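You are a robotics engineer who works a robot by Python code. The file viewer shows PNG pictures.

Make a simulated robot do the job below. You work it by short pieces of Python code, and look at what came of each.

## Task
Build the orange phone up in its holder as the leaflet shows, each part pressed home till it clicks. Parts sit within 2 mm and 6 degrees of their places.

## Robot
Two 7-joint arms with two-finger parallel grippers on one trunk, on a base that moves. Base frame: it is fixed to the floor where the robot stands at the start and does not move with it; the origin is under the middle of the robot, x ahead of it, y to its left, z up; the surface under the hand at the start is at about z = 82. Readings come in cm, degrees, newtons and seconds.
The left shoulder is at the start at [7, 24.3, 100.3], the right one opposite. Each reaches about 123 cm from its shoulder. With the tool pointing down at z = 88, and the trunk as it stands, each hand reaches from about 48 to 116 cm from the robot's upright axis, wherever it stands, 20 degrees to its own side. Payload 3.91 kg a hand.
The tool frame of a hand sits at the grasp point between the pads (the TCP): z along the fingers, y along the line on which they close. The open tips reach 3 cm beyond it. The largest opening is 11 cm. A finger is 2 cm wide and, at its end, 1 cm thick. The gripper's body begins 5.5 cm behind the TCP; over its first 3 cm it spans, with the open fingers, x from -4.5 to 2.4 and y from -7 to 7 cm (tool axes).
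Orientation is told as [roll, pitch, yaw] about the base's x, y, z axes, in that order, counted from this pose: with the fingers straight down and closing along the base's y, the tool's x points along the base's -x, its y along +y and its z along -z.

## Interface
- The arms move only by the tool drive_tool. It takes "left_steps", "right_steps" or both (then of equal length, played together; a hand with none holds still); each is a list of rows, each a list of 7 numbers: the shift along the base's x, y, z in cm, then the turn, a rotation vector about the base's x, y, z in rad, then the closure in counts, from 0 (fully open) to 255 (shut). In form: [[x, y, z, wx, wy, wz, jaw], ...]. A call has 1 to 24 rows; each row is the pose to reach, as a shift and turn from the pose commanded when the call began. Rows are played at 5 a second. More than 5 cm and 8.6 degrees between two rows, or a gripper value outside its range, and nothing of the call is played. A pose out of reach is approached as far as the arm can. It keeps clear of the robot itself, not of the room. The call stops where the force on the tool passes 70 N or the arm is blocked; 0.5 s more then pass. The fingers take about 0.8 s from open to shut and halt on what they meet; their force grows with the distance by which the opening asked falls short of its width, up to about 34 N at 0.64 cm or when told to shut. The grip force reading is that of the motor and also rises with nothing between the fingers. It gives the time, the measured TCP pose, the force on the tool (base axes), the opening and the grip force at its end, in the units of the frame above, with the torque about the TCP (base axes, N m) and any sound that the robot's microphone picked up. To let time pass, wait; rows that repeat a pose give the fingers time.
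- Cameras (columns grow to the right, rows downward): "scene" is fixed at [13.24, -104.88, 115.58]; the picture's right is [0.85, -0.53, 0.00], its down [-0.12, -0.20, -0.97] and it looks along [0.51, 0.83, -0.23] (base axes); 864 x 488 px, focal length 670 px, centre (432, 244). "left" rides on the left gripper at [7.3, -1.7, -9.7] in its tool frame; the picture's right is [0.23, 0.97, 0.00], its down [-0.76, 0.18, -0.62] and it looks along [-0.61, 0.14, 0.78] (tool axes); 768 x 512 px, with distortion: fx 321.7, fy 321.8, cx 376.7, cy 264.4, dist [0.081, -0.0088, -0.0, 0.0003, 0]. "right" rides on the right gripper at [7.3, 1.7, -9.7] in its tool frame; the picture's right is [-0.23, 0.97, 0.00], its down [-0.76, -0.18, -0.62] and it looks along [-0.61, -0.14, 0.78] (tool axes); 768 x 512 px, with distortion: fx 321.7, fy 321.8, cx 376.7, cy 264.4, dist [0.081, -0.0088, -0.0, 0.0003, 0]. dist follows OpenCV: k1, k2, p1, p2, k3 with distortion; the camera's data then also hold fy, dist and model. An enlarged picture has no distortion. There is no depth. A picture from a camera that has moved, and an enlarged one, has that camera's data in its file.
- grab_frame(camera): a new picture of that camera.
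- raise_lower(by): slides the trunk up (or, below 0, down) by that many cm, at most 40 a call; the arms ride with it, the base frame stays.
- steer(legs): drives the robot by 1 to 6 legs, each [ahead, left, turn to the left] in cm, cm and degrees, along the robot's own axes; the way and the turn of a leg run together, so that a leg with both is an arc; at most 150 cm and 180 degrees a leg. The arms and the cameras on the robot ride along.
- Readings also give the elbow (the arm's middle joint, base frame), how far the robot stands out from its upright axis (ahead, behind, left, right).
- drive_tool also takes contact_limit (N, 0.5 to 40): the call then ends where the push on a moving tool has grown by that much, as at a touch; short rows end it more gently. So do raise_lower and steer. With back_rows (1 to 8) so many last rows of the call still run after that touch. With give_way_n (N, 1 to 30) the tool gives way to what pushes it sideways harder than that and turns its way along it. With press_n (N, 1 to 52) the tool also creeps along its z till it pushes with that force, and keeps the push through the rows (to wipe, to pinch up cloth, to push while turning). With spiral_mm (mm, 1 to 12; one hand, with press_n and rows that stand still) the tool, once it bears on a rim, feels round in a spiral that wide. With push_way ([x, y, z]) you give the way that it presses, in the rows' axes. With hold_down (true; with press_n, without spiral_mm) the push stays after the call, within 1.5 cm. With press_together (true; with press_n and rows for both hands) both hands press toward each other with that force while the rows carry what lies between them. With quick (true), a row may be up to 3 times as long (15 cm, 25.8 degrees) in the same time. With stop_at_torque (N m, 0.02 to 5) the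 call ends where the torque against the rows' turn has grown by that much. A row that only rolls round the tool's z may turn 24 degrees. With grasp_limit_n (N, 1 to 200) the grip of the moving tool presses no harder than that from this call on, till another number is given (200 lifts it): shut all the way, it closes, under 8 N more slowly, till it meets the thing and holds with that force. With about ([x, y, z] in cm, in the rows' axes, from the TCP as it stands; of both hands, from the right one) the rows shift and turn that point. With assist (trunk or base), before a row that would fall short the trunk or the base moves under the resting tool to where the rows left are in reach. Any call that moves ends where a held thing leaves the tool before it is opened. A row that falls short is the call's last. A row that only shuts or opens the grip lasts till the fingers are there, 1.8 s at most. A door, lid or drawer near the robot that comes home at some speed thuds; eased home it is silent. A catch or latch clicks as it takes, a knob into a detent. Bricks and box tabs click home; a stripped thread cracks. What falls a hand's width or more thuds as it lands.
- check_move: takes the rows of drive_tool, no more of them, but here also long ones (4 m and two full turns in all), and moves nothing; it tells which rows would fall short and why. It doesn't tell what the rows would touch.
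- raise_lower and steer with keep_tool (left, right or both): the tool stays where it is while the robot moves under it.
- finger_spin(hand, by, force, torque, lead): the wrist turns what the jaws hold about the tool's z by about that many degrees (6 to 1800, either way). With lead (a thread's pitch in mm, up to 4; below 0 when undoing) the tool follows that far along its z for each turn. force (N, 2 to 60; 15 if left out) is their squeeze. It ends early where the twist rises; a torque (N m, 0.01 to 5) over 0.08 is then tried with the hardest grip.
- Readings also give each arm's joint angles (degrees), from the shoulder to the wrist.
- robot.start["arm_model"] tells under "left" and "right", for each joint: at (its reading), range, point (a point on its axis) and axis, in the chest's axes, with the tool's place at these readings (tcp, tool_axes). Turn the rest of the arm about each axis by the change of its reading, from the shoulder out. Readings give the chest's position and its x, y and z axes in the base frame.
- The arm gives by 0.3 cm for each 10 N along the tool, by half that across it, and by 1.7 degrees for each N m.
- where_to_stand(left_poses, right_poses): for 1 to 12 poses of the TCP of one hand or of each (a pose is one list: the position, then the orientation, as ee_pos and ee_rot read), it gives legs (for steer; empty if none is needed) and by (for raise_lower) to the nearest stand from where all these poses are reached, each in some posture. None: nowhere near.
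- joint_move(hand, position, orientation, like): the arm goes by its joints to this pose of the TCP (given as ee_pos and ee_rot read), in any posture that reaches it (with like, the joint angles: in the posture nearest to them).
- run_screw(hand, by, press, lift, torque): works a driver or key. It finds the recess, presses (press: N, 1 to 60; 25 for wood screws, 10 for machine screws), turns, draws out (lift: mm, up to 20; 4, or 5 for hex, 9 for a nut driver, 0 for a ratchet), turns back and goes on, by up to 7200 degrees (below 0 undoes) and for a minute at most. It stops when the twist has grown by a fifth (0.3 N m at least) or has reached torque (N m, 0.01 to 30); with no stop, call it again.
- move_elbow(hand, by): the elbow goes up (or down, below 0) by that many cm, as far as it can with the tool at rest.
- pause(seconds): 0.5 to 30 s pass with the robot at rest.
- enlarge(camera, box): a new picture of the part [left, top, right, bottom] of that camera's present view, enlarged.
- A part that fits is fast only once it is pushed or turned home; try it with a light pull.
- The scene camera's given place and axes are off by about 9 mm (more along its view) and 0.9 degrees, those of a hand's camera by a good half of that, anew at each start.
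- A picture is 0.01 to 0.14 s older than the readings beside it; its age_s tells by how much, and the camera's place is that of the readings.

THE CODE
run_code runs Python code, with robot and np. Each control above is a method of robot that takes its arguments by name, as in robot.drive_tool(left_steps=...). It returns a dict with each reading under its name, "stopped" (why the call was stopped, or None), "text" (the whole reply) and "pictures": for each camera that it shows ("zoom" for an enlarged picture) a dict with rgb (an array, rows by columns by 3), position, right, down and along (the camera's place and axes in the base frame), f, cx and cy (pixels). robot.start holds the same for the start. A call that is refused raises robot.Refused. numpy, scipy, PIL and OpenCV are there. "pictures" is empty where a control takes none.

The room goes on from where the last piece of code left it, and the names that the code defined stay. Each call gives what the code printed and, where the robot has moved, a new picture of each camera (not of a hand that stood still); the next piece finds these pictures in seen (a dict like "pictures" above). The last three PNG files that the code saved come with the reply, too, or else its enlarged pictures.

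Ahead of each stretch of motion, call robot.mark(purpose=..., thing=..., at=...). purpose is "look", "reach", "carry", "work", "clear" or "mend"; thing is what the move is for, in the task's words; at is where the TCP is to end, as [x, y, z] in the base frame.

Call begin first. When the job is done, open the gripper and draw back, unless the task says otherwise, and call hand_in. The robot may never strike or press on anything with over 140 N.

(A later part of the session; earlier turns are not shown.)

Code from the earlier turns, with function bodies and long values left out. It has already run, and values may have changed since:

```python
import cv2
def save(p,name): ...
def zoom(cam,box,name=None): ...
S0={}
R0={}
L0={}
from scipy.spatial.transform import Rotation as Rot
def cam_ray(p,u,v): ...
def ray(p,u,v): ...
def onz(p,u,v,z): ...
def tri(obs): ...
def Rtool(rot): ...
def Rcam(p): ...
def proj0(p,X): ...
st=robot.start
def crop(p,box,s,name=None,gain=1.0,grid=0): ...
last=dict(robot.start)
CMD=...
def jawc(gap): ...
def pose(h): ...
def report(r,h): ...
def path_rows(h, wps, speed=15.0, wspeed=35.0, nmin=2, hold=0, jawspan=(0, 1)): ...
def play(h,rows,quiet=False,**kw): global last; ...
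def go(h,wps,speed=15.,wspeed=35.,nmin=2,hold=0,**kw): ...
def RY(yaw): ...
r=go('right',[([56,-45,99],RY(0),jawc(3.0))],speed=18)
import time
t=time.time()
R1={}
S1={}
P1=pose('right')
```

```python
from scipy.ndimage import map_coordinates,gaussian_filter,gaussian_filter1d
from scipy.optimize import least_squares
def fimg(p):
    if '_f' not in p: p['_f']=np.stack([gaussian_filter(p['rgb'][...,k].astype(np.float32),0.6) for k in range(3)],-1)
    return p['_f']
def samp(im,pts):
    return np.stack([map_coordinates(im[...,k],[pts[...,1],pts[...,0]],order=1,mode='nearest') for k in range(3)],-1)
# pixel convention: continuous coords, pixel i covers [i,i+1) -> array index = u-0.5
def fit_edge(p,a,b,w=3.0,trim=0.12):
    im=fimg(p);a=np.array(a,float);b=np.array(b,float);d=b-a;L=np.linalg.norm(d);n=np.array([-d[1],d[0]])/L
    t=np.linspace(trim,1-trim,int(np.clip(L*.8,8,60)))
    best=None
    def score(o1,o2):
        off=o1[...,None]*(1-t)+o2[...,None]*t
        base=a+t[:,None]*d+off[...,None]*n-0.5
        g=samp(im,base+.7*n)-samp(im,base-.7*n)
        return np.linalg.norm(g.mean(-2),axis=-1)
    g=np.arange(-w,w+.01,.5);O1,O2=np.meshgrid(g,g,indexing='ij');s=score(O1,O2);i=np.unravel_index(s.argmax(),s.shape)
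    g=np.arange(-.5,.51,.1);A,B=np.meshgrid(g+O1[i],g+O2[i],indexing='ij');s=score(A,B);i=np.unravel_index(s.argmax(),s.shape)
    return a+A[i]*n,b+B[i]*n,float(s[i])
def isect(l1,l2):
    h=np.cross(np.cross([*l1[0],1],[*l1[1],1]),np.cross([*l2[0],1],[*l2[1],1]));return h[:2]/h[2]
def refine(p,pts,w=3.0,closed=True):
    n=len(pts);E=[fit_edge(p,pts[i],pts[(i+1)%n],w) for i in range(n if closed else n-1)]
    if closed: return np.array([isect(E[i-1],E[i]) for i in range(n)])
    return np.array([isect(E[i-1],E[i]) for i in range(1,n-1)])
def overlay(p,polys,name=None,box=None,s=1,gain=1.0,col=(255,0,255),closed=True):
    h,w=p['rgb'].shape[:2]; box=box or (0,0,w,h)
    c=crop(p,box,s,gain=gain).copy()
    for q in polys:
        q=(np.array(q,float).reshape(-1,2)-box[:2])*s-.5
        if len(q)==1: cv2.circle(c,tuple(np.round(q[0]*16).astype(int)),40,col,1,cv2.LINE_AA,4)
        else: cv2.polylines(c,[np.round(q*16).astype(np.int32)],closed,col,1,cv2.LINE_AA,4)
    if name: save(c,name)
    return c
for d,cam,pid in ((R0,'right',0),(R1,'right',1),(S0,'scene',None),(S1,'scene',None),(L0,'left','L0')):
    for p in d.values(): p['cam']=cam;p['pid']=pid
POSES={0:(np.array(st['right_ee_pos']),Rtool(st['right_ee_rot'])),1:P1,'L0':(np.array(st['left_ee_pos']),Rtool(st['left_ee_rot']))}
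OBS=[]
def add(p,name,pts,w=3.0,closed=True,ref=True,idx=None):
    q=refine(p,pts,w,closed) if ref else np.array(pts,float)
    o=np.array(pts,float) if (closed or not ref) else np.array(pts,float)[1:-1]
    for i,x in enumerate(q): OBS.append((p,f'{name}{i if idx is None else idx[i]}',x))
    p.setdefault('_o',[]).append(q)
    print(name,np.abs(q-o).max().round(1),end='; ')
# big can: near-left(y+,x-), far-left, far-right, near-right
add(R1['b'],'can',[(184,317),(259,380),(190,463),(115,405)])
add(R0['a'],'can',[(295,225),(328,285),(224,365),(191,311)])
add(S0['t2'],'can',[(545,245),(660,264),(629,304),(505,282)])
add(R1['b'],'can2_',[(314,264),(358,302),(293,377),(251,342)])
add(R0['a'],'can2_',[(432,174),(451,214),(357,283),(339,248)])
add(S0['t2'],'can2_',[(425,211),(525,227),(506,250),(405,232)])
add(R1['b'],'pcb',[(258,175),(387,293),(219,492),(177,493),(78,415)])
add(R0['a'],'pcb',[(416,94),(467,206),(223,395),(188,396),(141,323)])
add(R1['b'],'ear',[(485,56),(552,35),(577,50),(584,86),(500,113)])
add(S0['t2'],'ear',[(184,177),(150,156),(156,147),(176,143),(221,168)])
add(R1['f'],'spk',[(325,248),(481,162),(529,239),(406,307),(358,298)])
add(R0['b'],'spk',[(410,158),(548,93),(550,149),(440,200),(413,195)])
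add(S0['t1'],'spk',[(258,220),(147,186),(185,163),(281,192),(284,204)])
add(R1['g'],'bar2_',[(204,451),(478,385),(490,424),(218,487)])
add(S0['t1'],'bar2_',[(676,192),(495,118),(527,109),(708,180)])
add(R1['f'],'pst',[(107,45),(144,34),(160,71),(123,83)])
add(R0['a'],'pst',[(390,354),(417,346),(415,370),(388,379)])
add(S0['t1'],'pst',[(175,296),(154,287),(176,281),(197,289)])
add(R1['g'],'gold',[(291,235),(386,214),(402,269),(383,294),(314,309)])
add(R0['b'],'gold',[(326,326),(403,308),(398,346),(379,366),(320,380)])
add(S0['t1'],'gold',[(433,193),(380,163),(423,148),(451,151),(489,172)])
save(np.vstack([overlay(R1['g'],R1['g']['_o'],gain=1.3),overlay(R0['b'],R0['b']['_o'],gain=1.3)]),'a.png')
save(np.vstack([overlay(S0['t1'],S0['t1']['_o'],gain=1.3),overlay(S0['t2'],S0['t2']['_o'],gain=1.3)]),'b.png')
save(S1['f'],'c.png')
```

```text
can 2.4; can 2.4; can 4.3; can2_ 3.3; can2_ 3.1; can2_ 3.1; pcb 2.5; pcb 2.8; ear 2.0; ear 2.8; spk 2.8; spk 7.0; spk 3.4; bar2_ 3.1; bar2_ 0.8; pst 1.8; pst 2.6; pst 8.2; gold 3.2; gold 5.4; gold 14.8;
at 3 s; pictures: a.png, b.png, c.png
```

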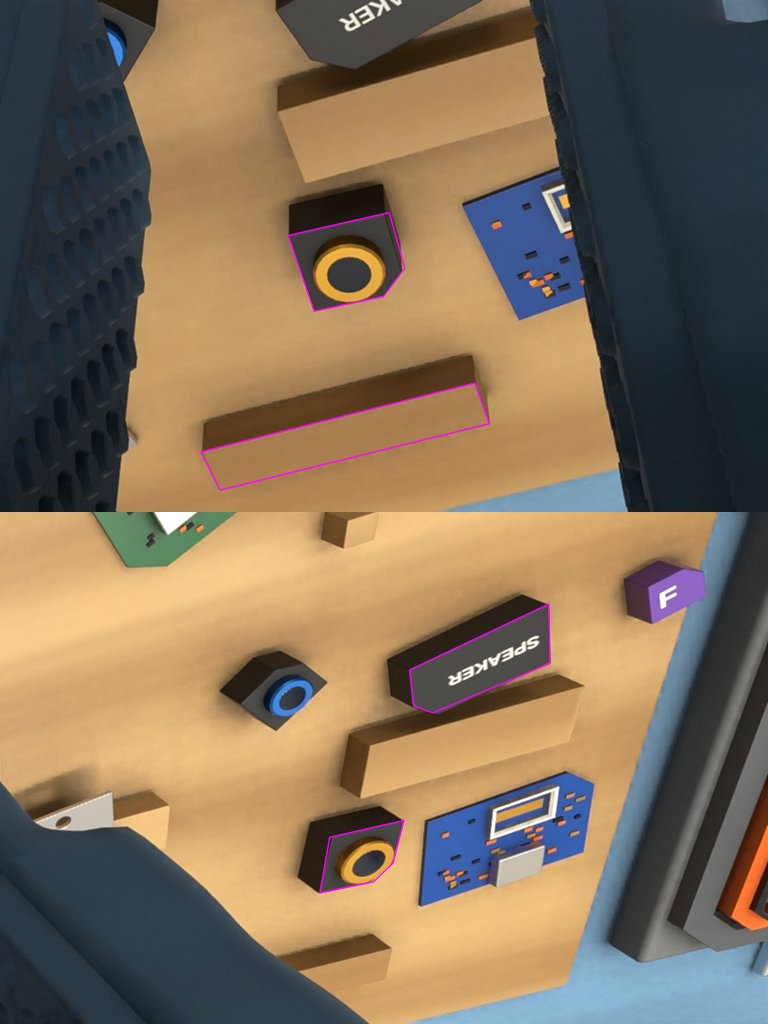

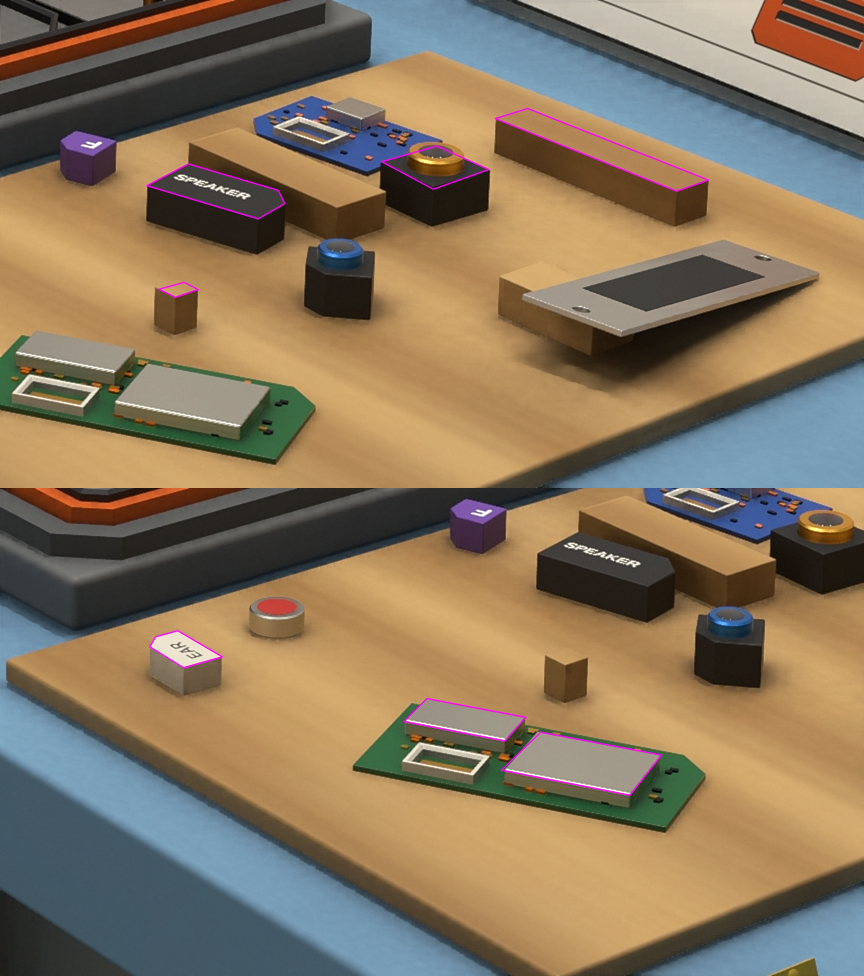

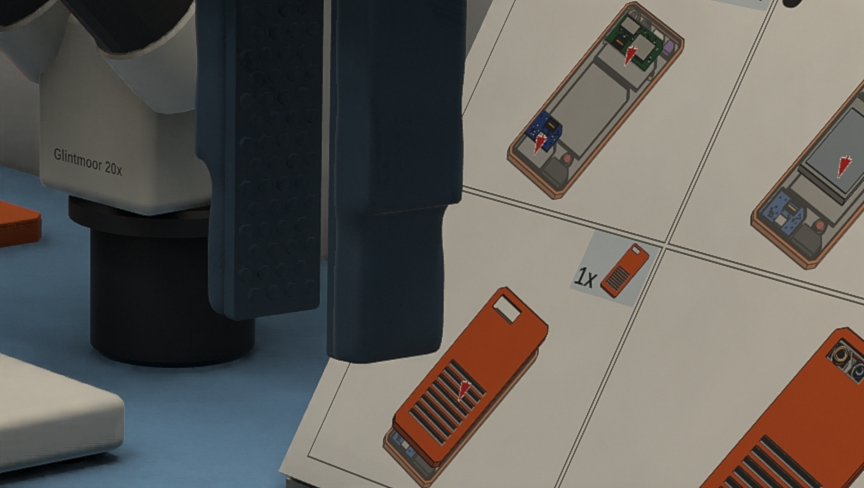

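```python
FOBS=[] # (pic, poseid, sx, sy, gap, uv)
def addf(p,pid,sx,sy,gap,uv): FOBS.append((p,pid,sx,sy,gap,np.array(uv,float)))
q=refine(R0['f1'],[(350,154),(392,146),(503,353),(440,505)],closed=False);print(q);addf(R0['f1'],0,1,-1,10.98,q[0]);addf(R0['f1'],0,-1,-1,10.98,q[1])
q=refine(R0['f2'],[(237,122),(183,135),(173,395),(245,505)],closed=False);print(q);addf(R0['f2'],0,1,1,10.98,q[0]);addf(R0['f2'],0,-1,1,10.98,q[1])
q=refine(R1['f'],[(82,196),(127,187),(199,405)],closed=False);print(q);addf(R1['f'],1,1,-1,3.0,q[0])
q=refine(R1['f'],[(610,84),(563,94),(572,153)],closed=False);print(q);addf(R1['f'],1,1,1,3.0,q[0])
addf(S0['f'],0,1,1,10.98,(103,227));addf(S0['f'],0,-1,1,10.98,(181,214));addf(S0['f'],0,1,-1,10.98,(608,382))
addf(S1['f'],1,1,1,3,(234,322));addf(S1['f'],1,-1,1,3,(320,308));addf(S1['f'],1,1,-1,3,(327,357))
add(R1['top'],'post',[(610,144),(129,269)],ref=False);add(S0['h1'],'post',[(593,88),(783,163)],ref=False)
add(R1['b'],'mot',[(626,233.5)],ref=False);add(R0['a'],'mot',[(716,143)],ref=False);add(S0['t2'],'mot',[(276.5,118.5)],ref=False)
add(R1['top'],'mb',[(581,24)],ref=False);add(S0['h1'],'mb',[(543,128)],ref=False)
add(R1['bot'],'bt',[(560,355)],ref=False);add(S0['h1'],'bt',[(274,194)],ref=False)
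CAL={c:np.zeros(6) for c in('right','left','scene')};DP={};FG=np.array([1.0,0.03,3.0]);PTS={}
def camtrue(p,cal=None,dp=None):
    cal=CAL[p['cam']] if cal is None else cal
    if '_R' not in p: p['_R']=Rcam(p)
    R=p['_R'];o=p['position']+R@cal[3:];R=R@Rot.from_rotvec(cal[:3]).as_matrix()
    if dp is None: dp=DP.get(p.get('pid'))
    if dp is not None:
        Q=Rot.from_rotvec(dp[:3]).as_matrix();c=POSES[p['pid']][0];o=c+Q@(o-c)+dp[3:];R=Q@R
    return o,R
def proj(p,X,oR=None):
    o,R=oR or camtrue(p);c=(np.array(X,float)-o)@R
    return np.stack([p['cx']+p['f']*c[...,0]/c[...,2],p['cy']+p['f']*c[...,1]/c[...,2]],-1)
def ray(p,u,v):
    o,R=camtrue(p);d=R@cam_ray(p,u,v);return o,d/np.linalg.norm(d)
FLAT=[['can0','can1','can2','can3'],['pcb0','pcb1','pcb2','pcb3','pcb4'],['post0','post1'],['mb0','bt0'],['bar2_0','bar2_1','bar2_2','bar2_3','pst0','pst1','pst2','pst3']]
ZFIX={}
def BA(sp=0.02,sr=0.05,verbose=True):
    names=sorted({o[1] for o in OBS});names=[n for n in names if len({id(o[0]) for o in OBS if o[1]==n})>1]
    for n in names:
        if n not in PTS: PTS[n]=tri([(o[0],*o[2]) for o in OBS if o[1]==n])[0]
    cams=list(CAL);pids=[k for k in POSES if any(o[0]['pid']==k for o in OBS) or any(f[1]==k for f in FOBS)]
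    x0=np.concatenate([CAL[c] for c in cams]+[DP.get(k,np.zeros(6)) for k in pids]+[FG]+[PTS[n] for n in names])
    ob=[o for o in OBS if o[1] in names];ni={n:i for i,n in enumerate(names)}
    pics={id(o[0]):o[0] for o in ob};pics.update({id(f[0]):f[0] for f in FOBS})
    grp={k:([ni[o[1]] for o in ob if id(o[0])==k],np.array([o[2] for o in ob if id(o[0])==k]),[o for o in ob if id(o[0])==k]) for k in pics}
    def unpack(x):
        cal={c:x[6*i:6*i+6] for i,c in enumerate(cams)};k=6*len(cams)
        dp={c:x[k+6*i:k+6*i+6] for i,c in enumerate(pids)};k+=6*len(pids)
        return cal,dp,x[k:k+3],x[k+3:].reshape(-1,3)
    def rob(e): 
        n2=(e**2).sum(-1,keepdims=True)+1e-12;return (e*np.sqrt(4*np.log1p(n2/4)/n2)).ravel()
    def res(x,raw=False):
        cal,dp,fg,X=unpack(x);r=[];rw=[]
        T={k:camtrue(p,cal[p['cam']],dp.get(p['pid'])) for k,p in pics.items()}
        for k,(ii,uv,oo) in grp.items():
            if ii:
                e=proj(pics[k],X[ii],T[k])-uv;r.append(rob(e));rw+=[(o[1],o[0]['cam'],o[0]['pid'],a) for o,a in zip(oo,e)]
        for p,pid,sx,sy,gap,uv in FOBS:
            c,R=POSES[pid];d=dp[pid];Xf=c+d[3:]+Rot.from_rotvec(d[:3]).as_matrix()@R@[sx*fg[0],sy*(gap/2+fg[1]),fg[2]]
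            e=proj(p,Xf,T[id(p)])-uv;r.append(rob(e/1.5));rw.append((f'F{sx}{sy}',p['cam'],pid,e))
        if raw: return rw
        for c in cams: r.append(cal[c]/([.016]*3+[1.0]*3 if c=='scene' else [.009]*3+[.5]*3))
        for k in pids: r.append(dp[k]/([np.radians(sr)]*3+[sp]*3))
        r.append((fg-[1,.03,3])/[.05,.05,.02])
        for F in FLAT:
            z=np.array([X[ni[n],2] for n in F if n in ni]);r.append(rob(((z-z.mean())/.015)[:,None]))
        for n,(z,s) in ZFIX.items(): r.append([(X[ni[n],2]-z)/s])
        return np.concatenate(r)
    s=least_squares(res,x0,x_scale='jac',max_nfev=60)
    cal,dp,fg,X=unpack(s.x);CAL.update(cal);DP.update(dp);FG[:]=fg;PTS.update(dict(zip(names,X)))
    if verbose:
        sd=np.sqrt(np.diag(np.linalg.inv(s.jac.T@s.jac)));c2,_,_,X2=unpack(sd)
        for c in cams: print(c,np.degrees(cal[c][:3]),cal[c][3:],'sd',np.degrees(c2[c][:3]),c2[c][3:])
        for k in pids: print('pose',k,np.degrees(dp[k][:3]),dp[k][3:])
        print('fg',fg,'pt sd',np.median(X2,0))
        rw=res(s.x,True);print('median px',np.median([np.linalg.norm(a[3]) for a in rw]))
        print([(a[0],a[1],a[2],a[3].round(1).tolist()) for a in rw if np.linalg.norm(a[3])>2.5])
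BA()
for n in PTS: print(n,PTS[n])
```

```text
[[393.775 145.721]
 [502.87  352.539]]
[[181.542 133.779]
 [172.358 393.362]]
[[126.312 186.834]]
[[561.825  93.639]]
post 0.0; post 0.0; mot 0.0; mot 0.0; mot 0.0; mb 0.0; mb 0.0; bt 0.0; bt 0.0; right [-0.059 -0.401 -0.162] [-0.092  0.187  0.335] sd [0.114 0.1   0.075] [0.026 0.037 0.042]
left [ 0.  0. -0.] [-0.  0. -0.] sd [0.516 0.516 0.516] [0.5 0.5 0.5]
scene [-0.136  0.205 -0.272] [2.023 0.56  0.184] sd [0.07  0.086 0.093] [0.108 0.086 0.111]
pose 0 [-0.029 -0.021 -0.018] [-0.006 -0.001 -0.01 ]
pose 1 [0.01  0.024 0.03 ] [0.006 0.002 0.011]
fg [0.956 0.073 3.   ] pt sd [0.045 0.037 0.048]
median px 0.516280504689795
[('can0', 'scene', None, [-36.7, 36.7]), ('can1', 'scene', None, [-124.9, -23.7]), ('can2', 'scene', None, [28.0, -40.7]), ('can3', 'scene', None, [125.9, 23.0]), ('can2_0', 'scene', None, [-21.3, 22.0]), ('can2_1', 'scene', None, [-99.5, -18.6]), ('can2_2', 'scene', None, [18.4, -23.9]), ('can2_3', 'scene', None, [99.9, 18.0]), ('spk3', 'right', 0, [6.0, 2.6]), ('pst1', 'scene', None, [-4.9, -2.1]), ('pst2', 'scene', None, [-6.8, -2.8]), ('gold1', 'scene', None, [-1.5, 2.1]), ('gold2', 'scene', None, [-15.9, 6.2]), ('gold3', 'scene', None, [12.0, 2.3]), ('bt0', 'scene', None, [5.4, 1.5]), ('F1-1', 'right', 0, [-24.1, 28.5]), ('F-1-1', 'right', 0, [-23.3, 24.3]), ('F11', 'right', 0, [-21.8, 32.6]), ('F-11', 'right', 0, [-19.7, 28.3]), ('F11', 'scene', 0, [2.0, -2.2]), ('F-11', 'scene', 0, [1.9, -2.0]), ('F-11', 'scene', 1, [-2.3, 1.2])]
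bar2_0 [ 70.58  -50.41   83.297]
bar2_1 [ 70.101 -45.454  83.295]
bar2_2 [ 71.069 -45.372  83.294]
bar2_3 [ 71.543 -50.316  83.296]
bt0 [ 56.982 -32.144  83.902]
can0 [ 55.482 -51.75   82.946]
can1 [ 56.936 -50.78   82.947]
can2 [ 58.243 -52.732  82.949]
can2_0 [ 55.155 -49.099  82.923]
can2_1 [ 56.029 -48.52   82.931]
can2_2 [ 57.108 -50.14   82.937]
can2_3 [ 56.23  -50.724  82.932]
can3 [ 56.784 -53.703  82.95 ]
ear0 [ 52.654 -45.277  83.103]
ear1 [ 52.599 -44.138  83.114]
ear2 [ 52.938 -43.777  83.111]
ear3 [ 53.466 -43.751  83.108]
ear4 [ 53.545 -45.235  83.103]
gold0 [ 66.356 -47.848  83.343]
gold1 [ 66.32  -46.197  83.318]
gold2 [ 67.449 -46.158  83.324]
gold3 [ 67.801 -46.592  83.487]
gold4 [ 67.881 -47.765  83.421]
mb0 [ 64.555 -31.334  83.899]
mot0 [ 55.927 -43.508  82.966]
pcb0 [ 53.554 -49.649  82.619]
pcb1 [ 56.063 -47.973  82.619]
pcb2 [ 59.05  -52.459  82.631]
pcb3 [ 58.886 -53.304  82.625]
pcb4 [ 56.89  -54.637  82.625]
post0 [ 66.195 -31.019  84.523]
post1 [ 66.836 -37.623  84.527]
pst0 [ 58.686 -49.307  83.297]
pst1 [ 58.626 -48.729  83.299]
pst2 [ 59.225 -48.674  83.299]
pst3 [ 59.281 -49.243  83.294]
spk0 [ 62.408 -47.123  83.296]
spk1 [ 61.537 -44.597  83.293]
spk2 [ 62.937 -44.127  83.299]
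spk3 [ 63.705 -46.139  83.262]
spk4 [ 63.285 -46.826  83.316]
at 3 s; pictures: none, as the robot has not moved
```

```python
for p,k in ((R0['f1'],0),(R1['f'],1),(L0['cover'],'L0')):
    P,Rt=POSES[k];print(Rt.T@(p['position']-P)); print((Rt.T@Rcam(p)).round(4).tolist())
g=robot.grab_frame(camera='left');print(g.keys(),g['text']);p=g['pictures']['left'];P,Rt=pose('left');print(Rt.T@(p['position']-P)); print((Rt.T@Rcam(p)).round(4).tolist())
for k in R1: print(k,R1[k]['position'],R1[k]['along'].tolist(),R1[k]['f'],R1[k]['cx'],R1[k]['cy'])
for k in R0: print(k,R0[k]['position'],R0[k]['along'].tolist(),R0[k]['f'],R0[k]['cx'],R0[k]['cy'])
print(last['pictures']['right']['position'] if 'right' in last['pictures'] else last['pictures'].keys())
```

```text
[ 7.256  1.759 -9.614]
[[-0.2255, -0.7608, -0.6085], [0.9742, -0.1753, -0.1419], [0.0013, -0.6249, 0.7807]]
[ 7.106  1.58  -9.815]
[[-0.228, -0.7624, -0.6056], [0.9737, -0.1772, -0.1434], [0.002, -0.6224, 0.7827]]
[ 7.19  -1.843 -9.803]
[[0.2285, -0.7627, -0.605], [0.9735, 0.1793, 0.1417], [0.0003, -0.6214, 0.7835]]
dict_keys(['stopped', 'text', 'taken', 'pictures']) taken
[ 7.197 -1.763 -9.771]
[[0.2287, -0.7622, -0.6056], [0.9735, 0.1788, 0.1427], [-0.0005, -0.6222, 0.7829]]
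top [ 48.61 -43.47 108.96] [0.6083, -0.1434, -0.7806] 1958.6 -559.7 447.7
bot [ 48.61 -43.47 108.96] [0.6083, -0.1434, -0.7806] 1435.8 -281.2 1083.7
f [ 48.61 -43.47 108.96] [0.6083, -0.1434, -0.7806] 1936.6 328.5 596.0
g [ 48.61 -43.47 108.96] [0.6083, -0.1434, -0.7806] 1937.8 280.9 357.2
b [ 48.61 -43.47 108.96] [0.6083, -0.1434, -0.7806] 1370.3 516.1 844.8
a [ 46.26 -69.86 113.98] [0.6064, -0.1438, -0.782] 1223.4 -622.9 944.0
b [ 46.26 -69.86 113.98] [0.6064, -0.1438, -0.782] 1329.9 -752.9 650.0
f1 [ 46.26 -69.86 113.98] [0.6064, -0.1438, -0.782] 1951.2 1113.4 447.9
f2 [ 46.26 -69.86 113.98] [0.6064, -0.1438, -0.782] 1960.4 -659.7 771.5
dict_keys([])
at 3 s; pictures: none, as the robot has not moved
```

```python
r=robot.pause(seconds=0.5);last=r;report(r,'right');report(r,'left')
g=robot.grab_frame(camera='right');p=g['pictures']['right'];P,Rt=pose('right');print(p['position'],Rt.T@(p['position']-P)); print((Rt.T@Rcam(p)).round(4).tolist())
print(r['chest position'],r['chest axes'],r['right_joint angles'])
```

```text
{'time_s': 3.6, 'stopped': None, 'ee_pos': [55.76, -45.06, 99.16], 'ee_rot': [0.0, -0.2, 0.0], 'wrist_force': [-0.5, 0.2, 0.3], 'ft_torque': [0.0, -0.02, 0.0], 'finger_gap': 3.0, 'finger_force': 0.2}
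    left_mean force : [0.26, -0.06, -0.21]
    right_mean force : [-0.22, 0.12, 0.12]
{'time_s': 3.6, 'stopped': None, 'ee_pos': [87.66, -14.21, 114.83], 'ee_rot': [0.1, 0.1, 0.0], 'wrist_force': [0.5, 0.6, -0.3], 'ft_torque': [-0.02, 0.03, 0.0], 'finger_gap': 10.98, 'finger_force': 0.1}
    left_mean force : [0.26, -0.06, -0.21]
    right_mean force : [-0.22, 0.12, 0.12]
[ 48.62 -43.48 108.95] [ 7.106  1.58  -9.815]
[[-0.2281, -0.7625, -0.6055], [0.9736, -0.1772, -0.1436], [0.0022, -0.6223, 0.7828]]
[0.9, -0.4, 100.25] [[1.0, 0.0, -0.0088], [0.0, 1.0, 0.0044], [0.0088, -0.0044, 1.0]] [-6.3, 117.3, 14.6, 124.3, 116.0, -80.4, 37.4]
at 4 s; pictures: scene
```

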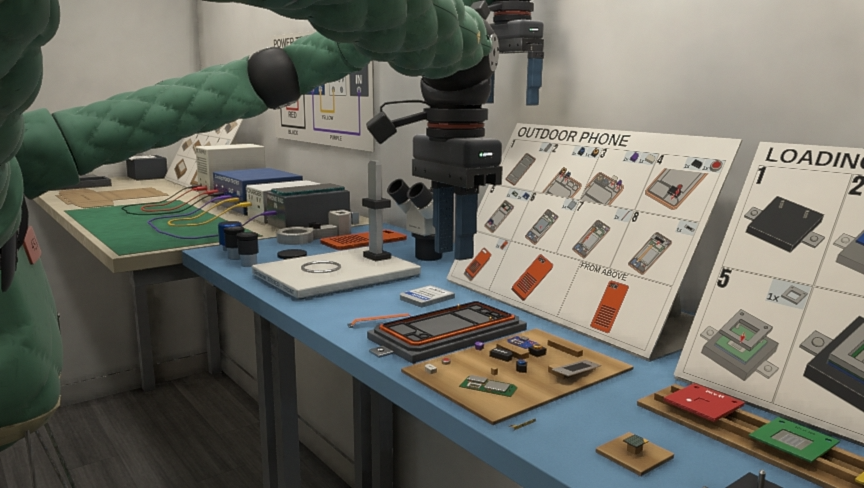

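```python
def nom_mount(h):
    s=1 if h=='right' else -1; a=np.arctan2(.1423,.6058);t=np.radians(38.5)
    u=np.array([np.cos(a),s*np.sin(a),0]);al=-np.sin(t)*u+[0,0,np.cos(t)];ri=np.array([-u[1],u[0],0]);dn=np.cross(al,ri)
    return 7.5*u+[0,0,-9.7],np.array([ri,dn,al]).T
NOM={h:nom_mount(h) for h in('left','right')}
rv2m=lambda v:Rot.from_rotvec(v).as_matrix()
m2rv=lambda M:Rot.from_matrix(M).as_rotvec()
def tool_from_cam(p):
    t,M=NOM[p['cam']];R=Rcam(p)@M.T;return p['position']-R@t,R
EE=dict(POSES)
POSES={0:tool_from_cam(R0['a']),1:tool_from_cam(R1['b']),'L0':tool_from_cam(L0['cover'])}
def mount(h,cal=None):
    cal=CAL[h] if cal is None else cal;t,M=NOM[h];return t+M@cal[3:],M@rv2m(cal[:3])
def tooltrue(pid,dp=None):
    dp=DP.get(pid,np.zeros(6)) if dp is None else dp;c,R=POSES[pid];return c+dp[3:],rv2m(dp[:3])@R
def camtrue(p,cal=None,dp=None):
    cal=CAL[p['cam']] if cal is None else cal
    if p['cam']=='scene':
        if '_R' not in p: p['_R']=Rcam(p)
        R=p['_R'];return p['position']+R@cal[3:],R@rv2m(cal[:3])
    c,R=tooltrue(p['pid'],dp);t,M=mount(p['cam'],cal);return c+R@t,R@M
new=[]
for p,n,x in OBS:
    if p['cam']=='scene':
        if n[:-1] in('can','can2_'): n=n[:-1]+str((int(n[-1])+1)%4)
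        if n in('pst1','pst2','gold2','gold3','bt0'): continue
    if n=='spk3' and p['pid']==0: continue
    new.append((p,n,x))
OBS[:]=new;DP.clear()
BA(sp=0.12,sr=0.15)
for k in EE: print(k,'ee-cam',np.degrees(m2rv(EE[k][1]@POSES[k][1].T)),EE[k][0]-POSES[k][0])
for n in PTS: print(n,PTS[n])
```

```text
right [ 0.031 -0.224 -0.277] [-0.238  0.441  0.381] sd [0.151 0.119 0.058] [0.033 0.041 0.034]
left [-0.  0.  0.] [-0.  0.  0.] sd [0.516 0.516 0.516] [0.5 0.5 0.5]
scene [-0.001  0.224 -0.258] [2.135 0.679 0.321] sd [0.113 0.134 0.11 ] [0.177 0.149 0.188]
pose 0 [-0.015  0.063  0.003] [ 0.037 -0.029  0.021]
pose 1 [ 0.038 -0.032 -0.088] [-0.064  0.044 -0.01 ]
fg [0.967 0.072 3.   ] pt sd [0.1   0.1   0.109]
median px 0.3753617678042228
[('can0', 'scene', None, [3.5, 0.0])]
0 ee-cam [ 0.112  0.15  -0.186] [-0.076 -0.048  0.063]
1 ee-cam [ 0.109 -0.038 -0.041] [-0.19   0.148 -0.114]
L0 ee-cam [ 0.038 -0.077  0.008] [-0.099  0.135 -0.092]
bar2_0 [ 70.665 -50.462  83.402]
bar2_1 [ 70.189 -45.514  83.402]
bar2_2 [ 71.156 -45.43   83.401]
bar2_3 [ 71.626 -50.367  83.402]
bt0 [ 56.982 -32.144  83.902]
can0 [ 55.592 -51.827  83.02 ]
can1 [ 57.06  -50.864  83.023]
can2 [ 58.374 -52.815  83.026]
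can2_0 [ 55.254 -49.174  83.009]
can2_1 [ 56.134 -48.6    83.035]
can2_2 [ 57.225 -50.223  83.033]
can2_3 [ 56.345 -50.804  83.006]
can3 [ 56.909 -53.791  83.017]
ear0 [ 52.758 -45.363  83.212]
ear1 [ 52.702 -44.225  83.226]
ear2 [ 53.041 -43.864  83.223]
ear3 [ 53.568 -43.837  83.22 ]
ear4 [ 53.648 -45.319  83.213]
gold0 [ 66.454 -47.913  83.448]
gold1 [ 66.412 -46.263  83.428]
gold2 [ 67.54  -46.221  83.431]
gold3 [ 67.902 -46.655  83.587]
gold4 [ 67.974 -47.827  83.528]
mb0 [ 64.648 -31.405  84.016]
mot0 [ 56.018 -43.59   83.088]
pcb0 [ 53.661 -49.73   82.7  ]
pcb1 [ 56.169 -48.047  82.701]
pcb2 [ 59.169 -52.538  82.709]
pcb3 [ 59.007 -53.384  82.702]
pcb4 [ 57.014 -54.722  82.701]
post0 [ 66.286 -31.09   84.641]
post1 [ 66.925 -37.697  84.644]
pst0 [ 58.789 -49.382  83.4  ]
pst1 [ 58.726 -48.802  83.407]
pst2 [ 59.326 -48.748  83.405]
pst3 [ 59.383 -49.317  83.398]
spk0 [ 62.505 -47.193  83.402]
spk1 [ 61.629 -44.669  83.407]
spk2 [ 63.027 -44.198  83.414]
spk3 [ 63.795 -46.204  83.379]
spk4 [ 63.382 -46.896  83.423]
at 4 s; pictures: none, as the robot has not moved
```

```python
CUR={'right':1,'left':'L0'}
def Z(cam,box,name=None):
    p=zoom(cam,box,name);p['cam']=cam;p['pid']=None if cam=='scene' else CUR[cam];return p
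R1['mid']=Z('right',[465,85,605,215])
R1['all']=Z('right',[430,0,640,285])
def ortho(pics,c,yaw,z,half,res=100,gain=1.0,grid=True):
    # image up = +u (far), image left = +v ; half=(hu,hv)
    a=np.radians(yaw);U=np.array([np.cos(a),np.sin(a),0]);V=np.array([-np.sin(a),np.cos(a),0])
    H,W=int(2*half[0]*res),int(2*half[1]*res)
    u=half[0]-(np.arange(H)+.5)/res;v=half[1]-(np.arange(W)+.5)/res
    X=np.array([c[0],c[1],z])+u[:,None,None]*U+v[None,:,None]*V
    out=np.zeros((H,W,3),np.uint8)
    for p in (pics if isinstance(pics,list) else [pics]):
        q=(proj(p,X)-.5).astype(np.float32);h,w=p['rgb'].shape[:2]
        m=(q[...,0]>0)&(q[...,0]<w-1)&(q[...,1]>0)&(q[...,1]<h-1)
        out[m]=cv2.remap(p['rgb'],q[...,0],q[...,1],cv2.INTER_CUBIC)[m]
    out=np.clip(out*gain,0,255).astype(np.uint8)
    return out
save(ortho([R1['all'],R1['mid'],R1['top'],R1['bot']],(62.2,-34.8),5.5,84.0,(9.5,5),res=60,gain=1.2),'a.png')
crop(S0['h2'],(170,110,600,280),3,'b.png',gain=2.0)
crop(S0['h1'],(100,170,480,370),3,'c.png',gain=2.0)
```

```text
at 4 s; pictures: a.png, b.png, c.png
```

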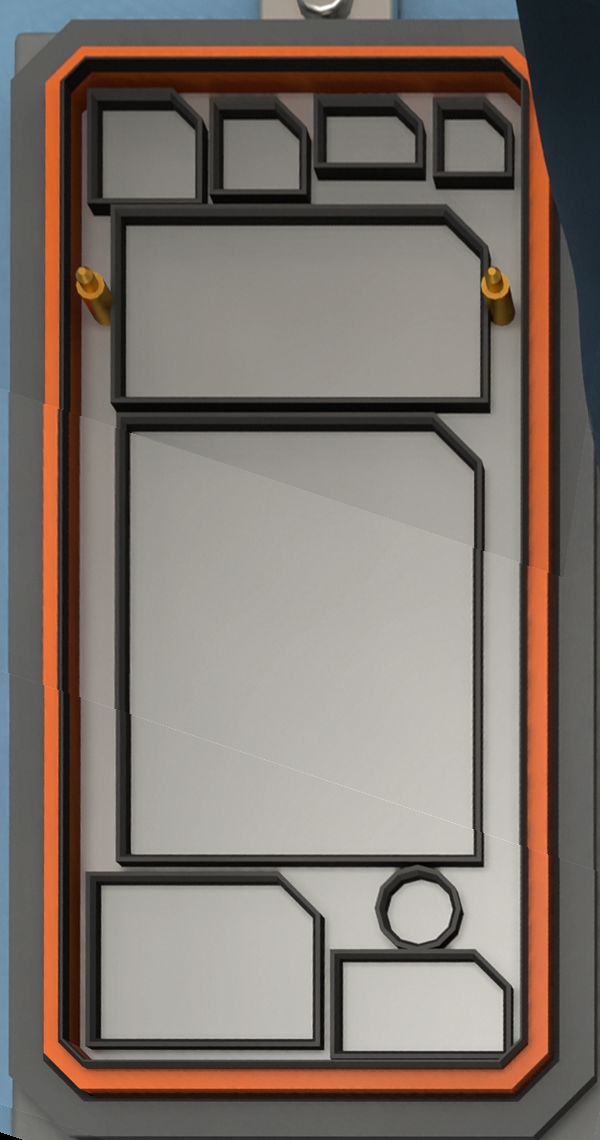

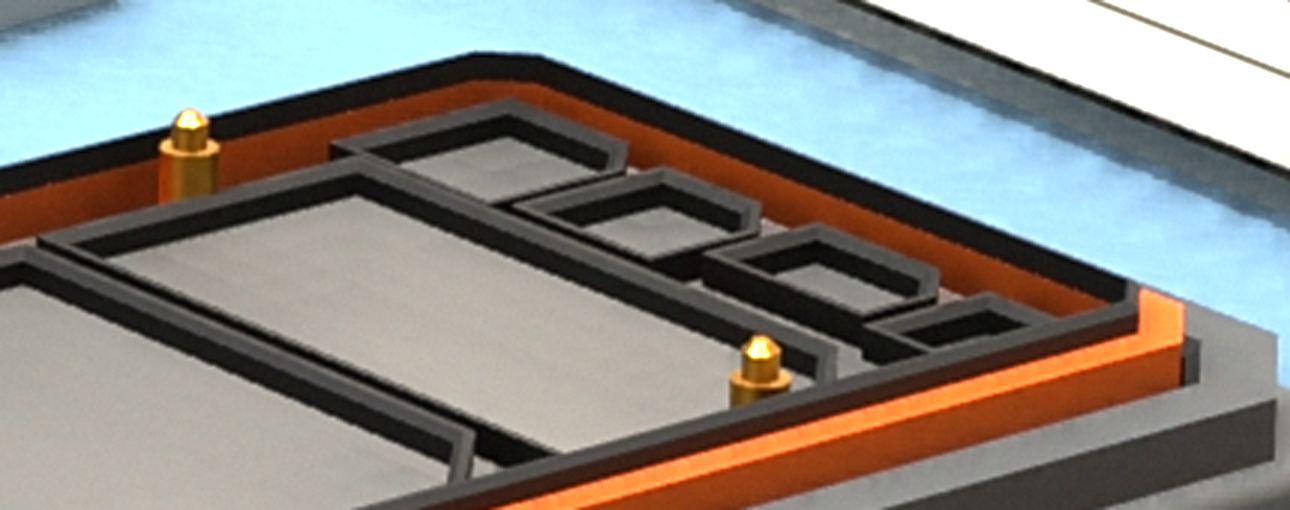

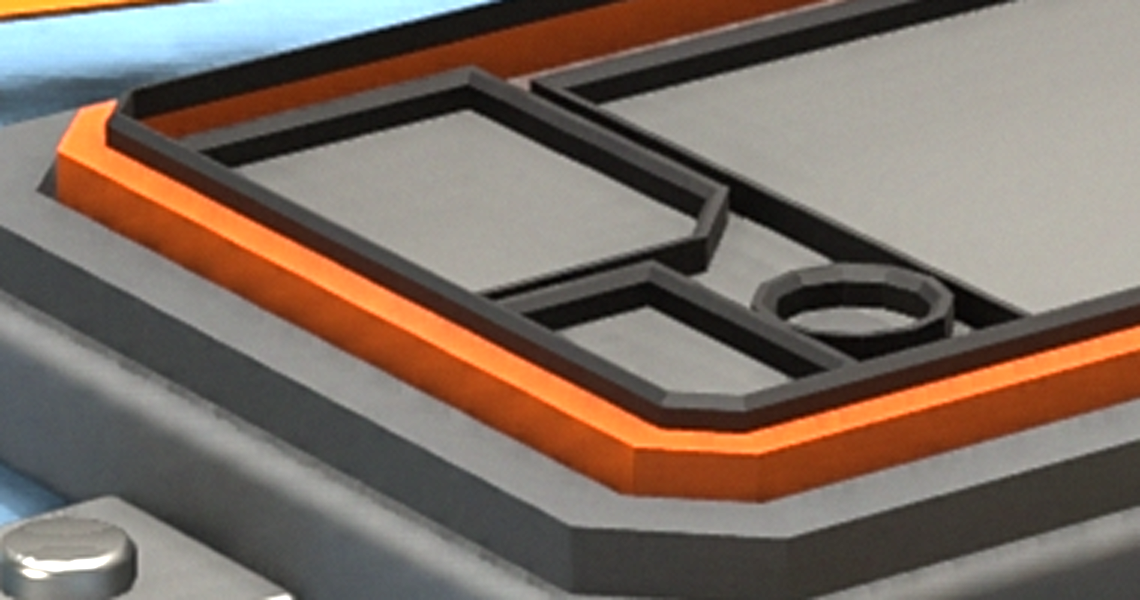

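```python
def cc(q,o,s): return [(o[0]+a/s,o[1]+b/s) for a,b in q]
add(R1['top'],'gf',[(585,228),(583,297),(505,318)],closed=False);add(S0['h2'],'gf',cc([(410,162),(509,137),(595,174)],(170,110),3),closed=False,w=2)
add(R1['top'],'bf',[(443,275),(443,323),(385,340)],closed=False);add(S0['h2'],'bf',cc([(585,225),(660,206),(720,232)],(170,110),3),closed=False,w=2)
add(R1['top'],'ef',[(326,322),(328,357),(255,375)],closed=False);add(S0['h2'],'ef',cc([(775,275),(815,264),(895,300)],(170,110),3),closed=False,w=2)
add(R1['top'],'mf',[(562,42),(558,204),(190,297)],closed=False);add(S0['h2'],'mf',cc([(110,258),(357,194),(720,355)],(170,110),3),closed=False,w=2)
add(R1['bot'],'sf',[(584,140),(579,321),(380,387)],closed=False);add(S0['h1'],'sf',cc([(240,167),(468,109),(690,215)],(100,170),3),closed=False,w=2)
add(R1['bot'],'kf',[(297,225),(305,326),(165,375)],closed=False);add(S0['h1'],'kf',cc([(560,330),(648,305),(790,378)],(100,170),3),closed=False,w=2)
add(R1['bot'],'org',[(92,500),(68,299),(98,243),(609,58),(656,92),(634,500)],closed=False);add(S0['h1'],'org',cc([(1130,355),(762,453),(634,448),(58,152),(84,107)],(100,170),3),closed=False,w=2)
add(R1['top'],'rim',[(648,20),(634,316),(606,340),(150,448)],closed=False);add(S0['h2'],'rim',cc([(250,103),(476,51),(540,55),(1120,277)],(170,110),3),closed=False,w=2)
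add(R1['top'],'gw',[(601,312)],ref=False);add(S0['h2'],'gw',cc([(511,98)],(170,110),3),ref=False)
add(R1['top'],'sh',[(604,135),(126,261)],ref=False);add(S0['h2'],'sh',cc([(189,148),(760,378)],(170,110),3),ref=False)
FLAT+= [['gf0','bf0','ef0','mf0','sf0','kf0'],['org0','org1','org2']]
BA(sp=0.12,sr=0.15)
for n in PTS:
    if n[:-1] in('gf','bf','ef','mf','sf','kf','org','rim','gw','sh','post','mb','pst','pcb'): print(n,PTS[n])
save(ortho([R0['b'],R1['all'],R1['b'],R1['f'],R1['g']],(63,-49),5.5,83.4,(12,8),res=50,gain=1.2),'a.png')
save(ortho([R0['a'],R0['b']],(63,-49),5.5,83.4,(12,8),res=50,gain=1.2),'b.png')
```

```text
gf 1.8; gf 0.3; bf 2.3; bf 1.0; ef 0.7; ef 0.8; mf 0.3; mf 1.7; sf 0.9; sf 0.1; kf 1.2; kf 0.5; org 4.6; org 1.5; rim 5.1; rim 0.3; gw 0.0; gw 0.0; sh 0.0; sh 0.0; right [-0.009 -0.2   -0.269] [-0.245  0.432  0.379] sd [0.142 0.113 0.057] [0.032 0.039 0.034]
left [ 0.  0. -0.] [0. 0. 0.] sd [0.516 0.516 0.516] [0.5 0.5 0.5]
scene [ 0.015  0.248 -0.285] [2.109 0.701 0.343] sd [0.096 0.129 0.096] [0.172 0.134 0.183]
pose 0 [-0.035  0.057 -0.014] [ 0.034 -0.021  0.019]
pose 1 [ 0.07  -0.032 -0.067] [-0.061  0.035 -0.007]
fg [0.967 0.072 3.   ] pt sd [0.103 0.101 0.107]
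median px 0.35678455811977305
[('can0', 'scene', None, [3.6, 0.0])]
mb0 [ 64.673 -31.385  84.01 ]
pcb0 [ 53.677 -49.728  82.701]
pcb1 [ 56.185 -48.044  82.702]
pcb2 [ 59.186 -52.533  82.71 ]
pcb3 [ 59.025 -53.378  82.703]
pcb4 [ 57.031 -54.717  82.701]
post0 [ 66.312 -31.069  84.637]
post1 [ 66.95  -37.684  84.642]
pst0 [ 58.804 -49.378  83.403]
pst1 [ 58.742 -48.798  83.41 ]
pst2 [ 59.342 -48.743  83.408]
pst3 [ 59.399 -49.313  83.4  ]
bf0 [ 69.796 -32.669  83.725]
ef0 [ 70.016 -34.399  83.723]
gf0 [ 69.75  -30.629  83.724]
gw0 [ 69.873 -30.458  83.977]
kf0 [ 55.843 -36.049  83.725]
mf0 [ 67.872 -31.209  83.723]
org0 [ 54.558 -39.674  84.115]
org1 [ 53.906 -39.179  84.12 ]
org2 [ 53.232 -32.016  84.117]
rim0 [ 69.717 -30.187  84.322]
rim1 [ 70.084 -30.598  84.362]
sf0 [ 56.741 -31.865  83.725]
sh0 [ 66.364 -31.004  84.32 ]
sh1 [ 67.017 -37.646  84.328]
at 4 s; pictures: a.png, b.png
```

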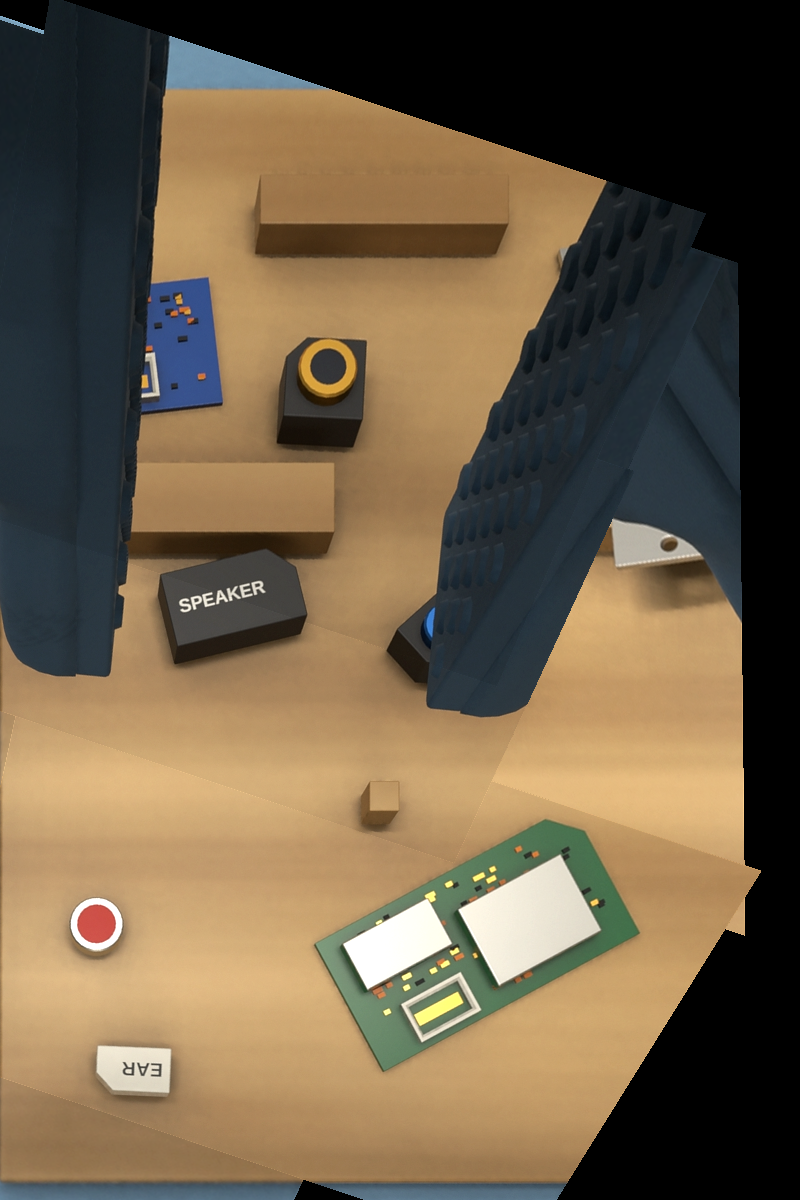

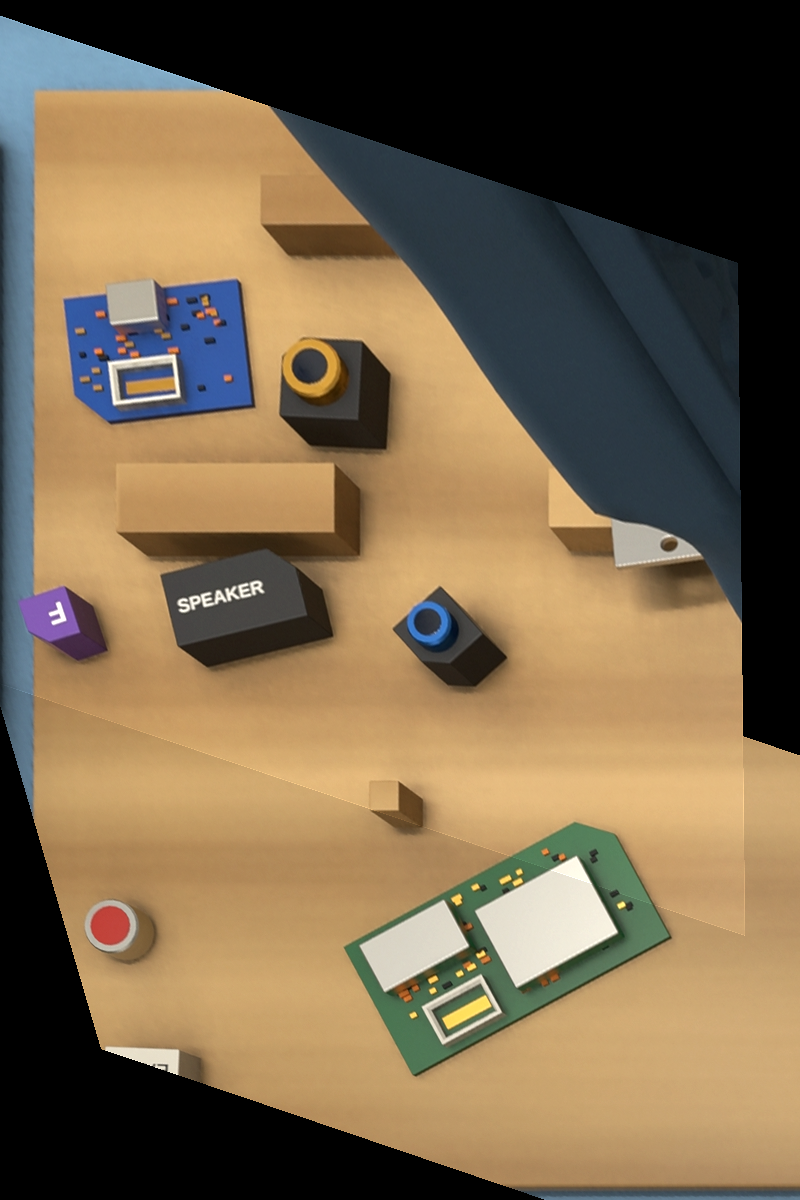

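```python
def Rz(a): return Rot.from_euler('z',a,degrees=True).as_matrix()
def keyed(du,dv,ch,c=(0,0)):
    a,b=du/2,dv/2
    return np.array([(-a,b),(-a,-b),(a-ch,-b),(a,-b+ch),(a,b)])+c   # CCW
def rect(du,dv,c=(0,0)): a,b=du/2,dv/2;return np.array([(-a,b),(-a,-b),(a,-b),(a,b)])+c
def octo(du,dv,ch): a,b=du/2,dv/2;return np.array([(-a,b-ch),(-a,-b+ch),(-a+ch,-b),(a-ch,-b),(a,-b+ch),(a,b-ch),(a-ch,b),(-a+ch,b)])
def ngon(r,n=16,c=(0,0),ph=0): t=np.arange(n)*2*np.pi/n+ph;return np.c_[np.cos(t),np.sin(t)]*r+c
def offs(P,d):
    e=np.roll(P,-1,0)-P;n=np.c_[e[:,1],-e[:,0]];n/=np.linalg.norm(n,axis=1)[:,None];m=np.roll(n,1,0)
    return P+d*(n+m)/(1+(n*m).sum(1))[:,None]
def at(P,z): return np.c_[P,np.full(len(P),z)]
def loop(Q): return np.stack([Q,np.roll(Q,-1,0)],1)
def band(A,B): A2,B2=np.roll(A,-1,0),np.roll(B,-1,0);return np.concatenate([np.stack([A,A2,B2],1),np.stack([A,B2,B],1)])
def fan(A): return np.array([[A[0],A[i],A[i+1]] for i in range(1,len(A)-1)])
def prism(P,z0,z1,e='tbv'):
    A,B=at(P,z0),at(P,z1);S=[np.zeros((0,2,3))]
    if 't' in e:S.append(loop(B))
    if 'b' in e:S.append(loop(A))
    if 'v' in e:S.append(np.stack([A,B],1))
    return np.concatenate(S),np.concatenate([band(A,B),fan(A),fan(B)])
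def join(*ms): return np.concatenate([m[0] for m in ms]),np.concatenate([m[1] for m in ms])
def xf(m,t,R): return m[0]@R.T+t,m[1]@R.T+t
def noedge(m): return np.zeros((0,2,3)),m[1]
def visible(o,X,T):
    vis=np.ones(len(X),bool)
    if len(T)==0: return vis
    e1=T[:,1]-T[:,0];e2=T[:,2]-T[:,0];s=o-T[:,0];N=np.cross(e1,e2);A=np.cross(e2,s);B=np.cross(s,e1);tn=(B*e2).sum(1)
    D=X-o;L=np.linalg.norm(D,axis=1);D=D/L[:,None]
    det=-D@N.T;det[np.abs(det)<1e-12]=1e-12
    u=(D@A.T)/det;v=(D@B.T)/det;t=tn/det
    return ~((u>0)&(v>0)&(u+v<1)&(t>0)&(t<L[:,None]-0.025)).any(1)
GAP={0:10.98,1:3.0,'L0':10.98}
def hand_model(gap):
    g=gap/2+.02
    return noedge(join(*[prism(rect(2.06,1.15,(0,s*(g+.575))),0,3.02) for s in(1,-1)],*[prism(rect(2.3,1.9,(0,s*(g+.95))),-5.5,.3) for s in(1,-1)],prism(rect(7,14.2,(-1.05,0)),-9,-5.4)))
def hand_tris(p):
    pid=p['pid'] if p['cam']!='scene' else p.get('hpid')
    if pid is None: return np.zeros((0,3,3))
    return xf(hand_model(p.get('gap',GAP[pid])),*tooltrue(pid))[1]
def pieces(p,S,T,oR=None,maxlen=50,minlen=7):
    oR=oR or camtrue(p);h,w=p['rgb'].shape[:2];q=proj(p,S,oR);L=np.linalg.norm(q[:,1]-q[:,0],axis=1)
    front=(((S-oR[0])@oR[1][:,2])>1).all(1)
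    I=[];Tt=[]
    for i in np.where(front&(L>=minlen))[0]:
        n=int(min(L[i]/3,600))+2;I+=[i]*n;Tt+=list(np.linspace(0,1,n))
    if not I: return []
    I=np.array(I);Tt=np.array(Tt);X=S[I,0]+(S[I,1]-S[I,0])*Tt[:,None];uv=proj(p,X,oR)
    ok=(uv[:,0]>4)&(uv[:,0]<w-4)&(uv[:,1]>4)&(uv[:,1]<h-4)
    ok[ok]=visible(oR[0],X[ok],np.concatenate([T,hand_tris(p)]))
    out=[];k=0
    while k<len(I):
        if not ok[k]: k+=1;continue
        j=k
        while j+1<len(I) and ok[j+1] and I[j+1]==I[k]: j+=1
        l=np.linalg.norm(uv[j]-uv[k])
        if l>=minlen:
            m=1.5/l*(Tt[j]-Tt[k]);ts=np.linspace(Tt[k]+m,Tt[j]-m,int(np.ceil(l/maxlen))+1);out+=[(I[k],a,b) for a,b in zip(ts[:-1],ts[1:])]
        k=j+1
    return out
def pcs_xyz(S,pc):
    I=np.array([c[0] for c in pc]);t=np.array([c[1:] for c in pc]);return S[I,0][:,None]+(S[I,1]-S[I,0])[:,None]*t[...,None]
def measure(p,q,w,gmin=2.0):
    # q (N,2,2): returns edge point, normal, weight
    d=q[:,1]-q[:,0];L=np.linalg.norm(d,axis=1);n=np.c_[-d[:,1],d[:,0]]/L[:,None]
    o=np.arange(-w-1,w+1.01,.25);t=np.linspace(0,1,14)
    pts=q[:,0,None,None]+d[:,None,None]*t[None,:,None,None]+n[:,None,None]*o[None,None,:,None]-.5
    pr=samp(fimg(p),pts).mean(1);g=np.linalg.norm(gaussian_filter1d(pr,2.0,axis=1,order=1),axis=-1)*4
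    pk=np.zeros_like(g,bool);pk[:,3:-3]=((g[:,1:-1]>g[:,:-2])&(g[:,1:-1]>=g[:,2:]))[:,2:-2]
    sc=np.where(pk&(g>gmin),g**.7*np.exp(-.5*(o/(w*.7))**2),0);k=sc.argmax(1);r=np.arange(len(q));k=np.clip(k,1,len(o)-2)
    a,b,c=g[r,k-1],g[r,k],g[r,k+1];off=o[k]+.25*np.clip(.5*(a-c)/(a-2*b+c-1e-9),-1,1)
    wt=np.where(sc.max(1)>0,np.sqrt(np.minimum(L,40)/40)*np.clip(b/10,.3,1),0)
    return q.mean(1)+n*off[:,None],n,wt
def efit(x0,sig,fn,pics,ws=(8,5,3,2),camfn=None,verbose=True):
    x0=np.array(x0,float);x=x0.copy();sig=np.array(sig,float)*np.ones(len(x))
    cf=camfn or (lambda p,x:camtrue(p))
    for w in ws:
        S,T=fn(x);M=[]
        for p in pics:
            oR=cf(p,x);pc=pieces(p,S,T,oR)
            if pc: M.append((p,pc,*measure(p,proj(p,pcs_xyz(S,pc),oR),w)))
        c=max(.6,w/4)
        def res(x,raw=False):
            S,_=fn(x);e=np.concatenate([((proj(p,pcs_xyz(S,pc),cf(p,x)).mean(1)-pt)*n).sum(1) for p,pc,pt,n,wt in M]);W=np.concatenate([m[4] for m in M])
            if raw: return e[W>0],len(W)
            return np.r_[W*np.sign(e)*c*np.sqrt(np.log1p((e/c)**2))/.6,(x-x0)/sig]
        s=least_squares(res,x,x_scale=sig,max_nfev=25);x=s.x
    e,N=res(x,True);sd=np.sqrt(np.diag(np.linalg.inv(s.jac.T@s.jac)))
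    if verbose: print(f'  fit: {len(e)}/{N} pieces, median {np.median(np.abs(e)):.2f}px, <1px {np.sum(np.abs(e)<1)/N:.2f}')
    efit.q=np.sum(np.abs(e)<1)/N
    return x,sd
def show(p,m,name=None,box=None,s=1,gain=1.3,oR=None,col=(255,0,255)):
    pc=pieces(p,m[0],m[1],oR,maxlen=1e4,minlen=3)
    return overlay(p,list(proj(p,pcs_xyz(m[0],pc),oR)) if pc else [],name,box,s,gain,col,closed=False)
PH=np.array([61.98,-34.77,83.724]);PHY=5.5
def toph(X): return (np.array(X)-PH)@Rz(PHY)
for n in('gf0','bf0','ef0','mf0','sf0','kf0','org0','org1','org2','rim0','rim1','sh0','sh1','gw0'): print(n,toph(PTS[n]))
save(ortho([R1['mid'],R1['top']],PH+Rz(PHY)@[6,0,0],PHY,83.724,(3.5,5),res=100,gain=1.5),'a.png')
save(ortho([R1['mid'],R1['bot']],PH+Rz(PHY)@[-6,0,0],PHY,83.724,(3.5,5),res=100,gain=1.5),'b.png')
```

```text
gf0 [8.131 3.378 0.   ]
bf0 [7.982 1.343 0.001]
ef0 [ 8.035 -0.401 -0.001]
mf0 [ 6.206  2.98  -0.001]
sf0 [-4.937  3.394  0.001]
kf0 [-6.231 -0.685  0.001]
org0 [-7.858 -4.17   0.391]
org1 [-8.46  -3.615  0.396]
org2 [-8.444  3.58   0.393]
rim0 [8.141 3.821 0.598]
rim1 [8.467 3.376 0.638]
sh0 [4.725 3.328 0.596]
sh1 [ 4.738 -3.345  0.604]
gw0 [8.27  3.535 0.253]
at 4 s; pictures: a.png, b.png
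```

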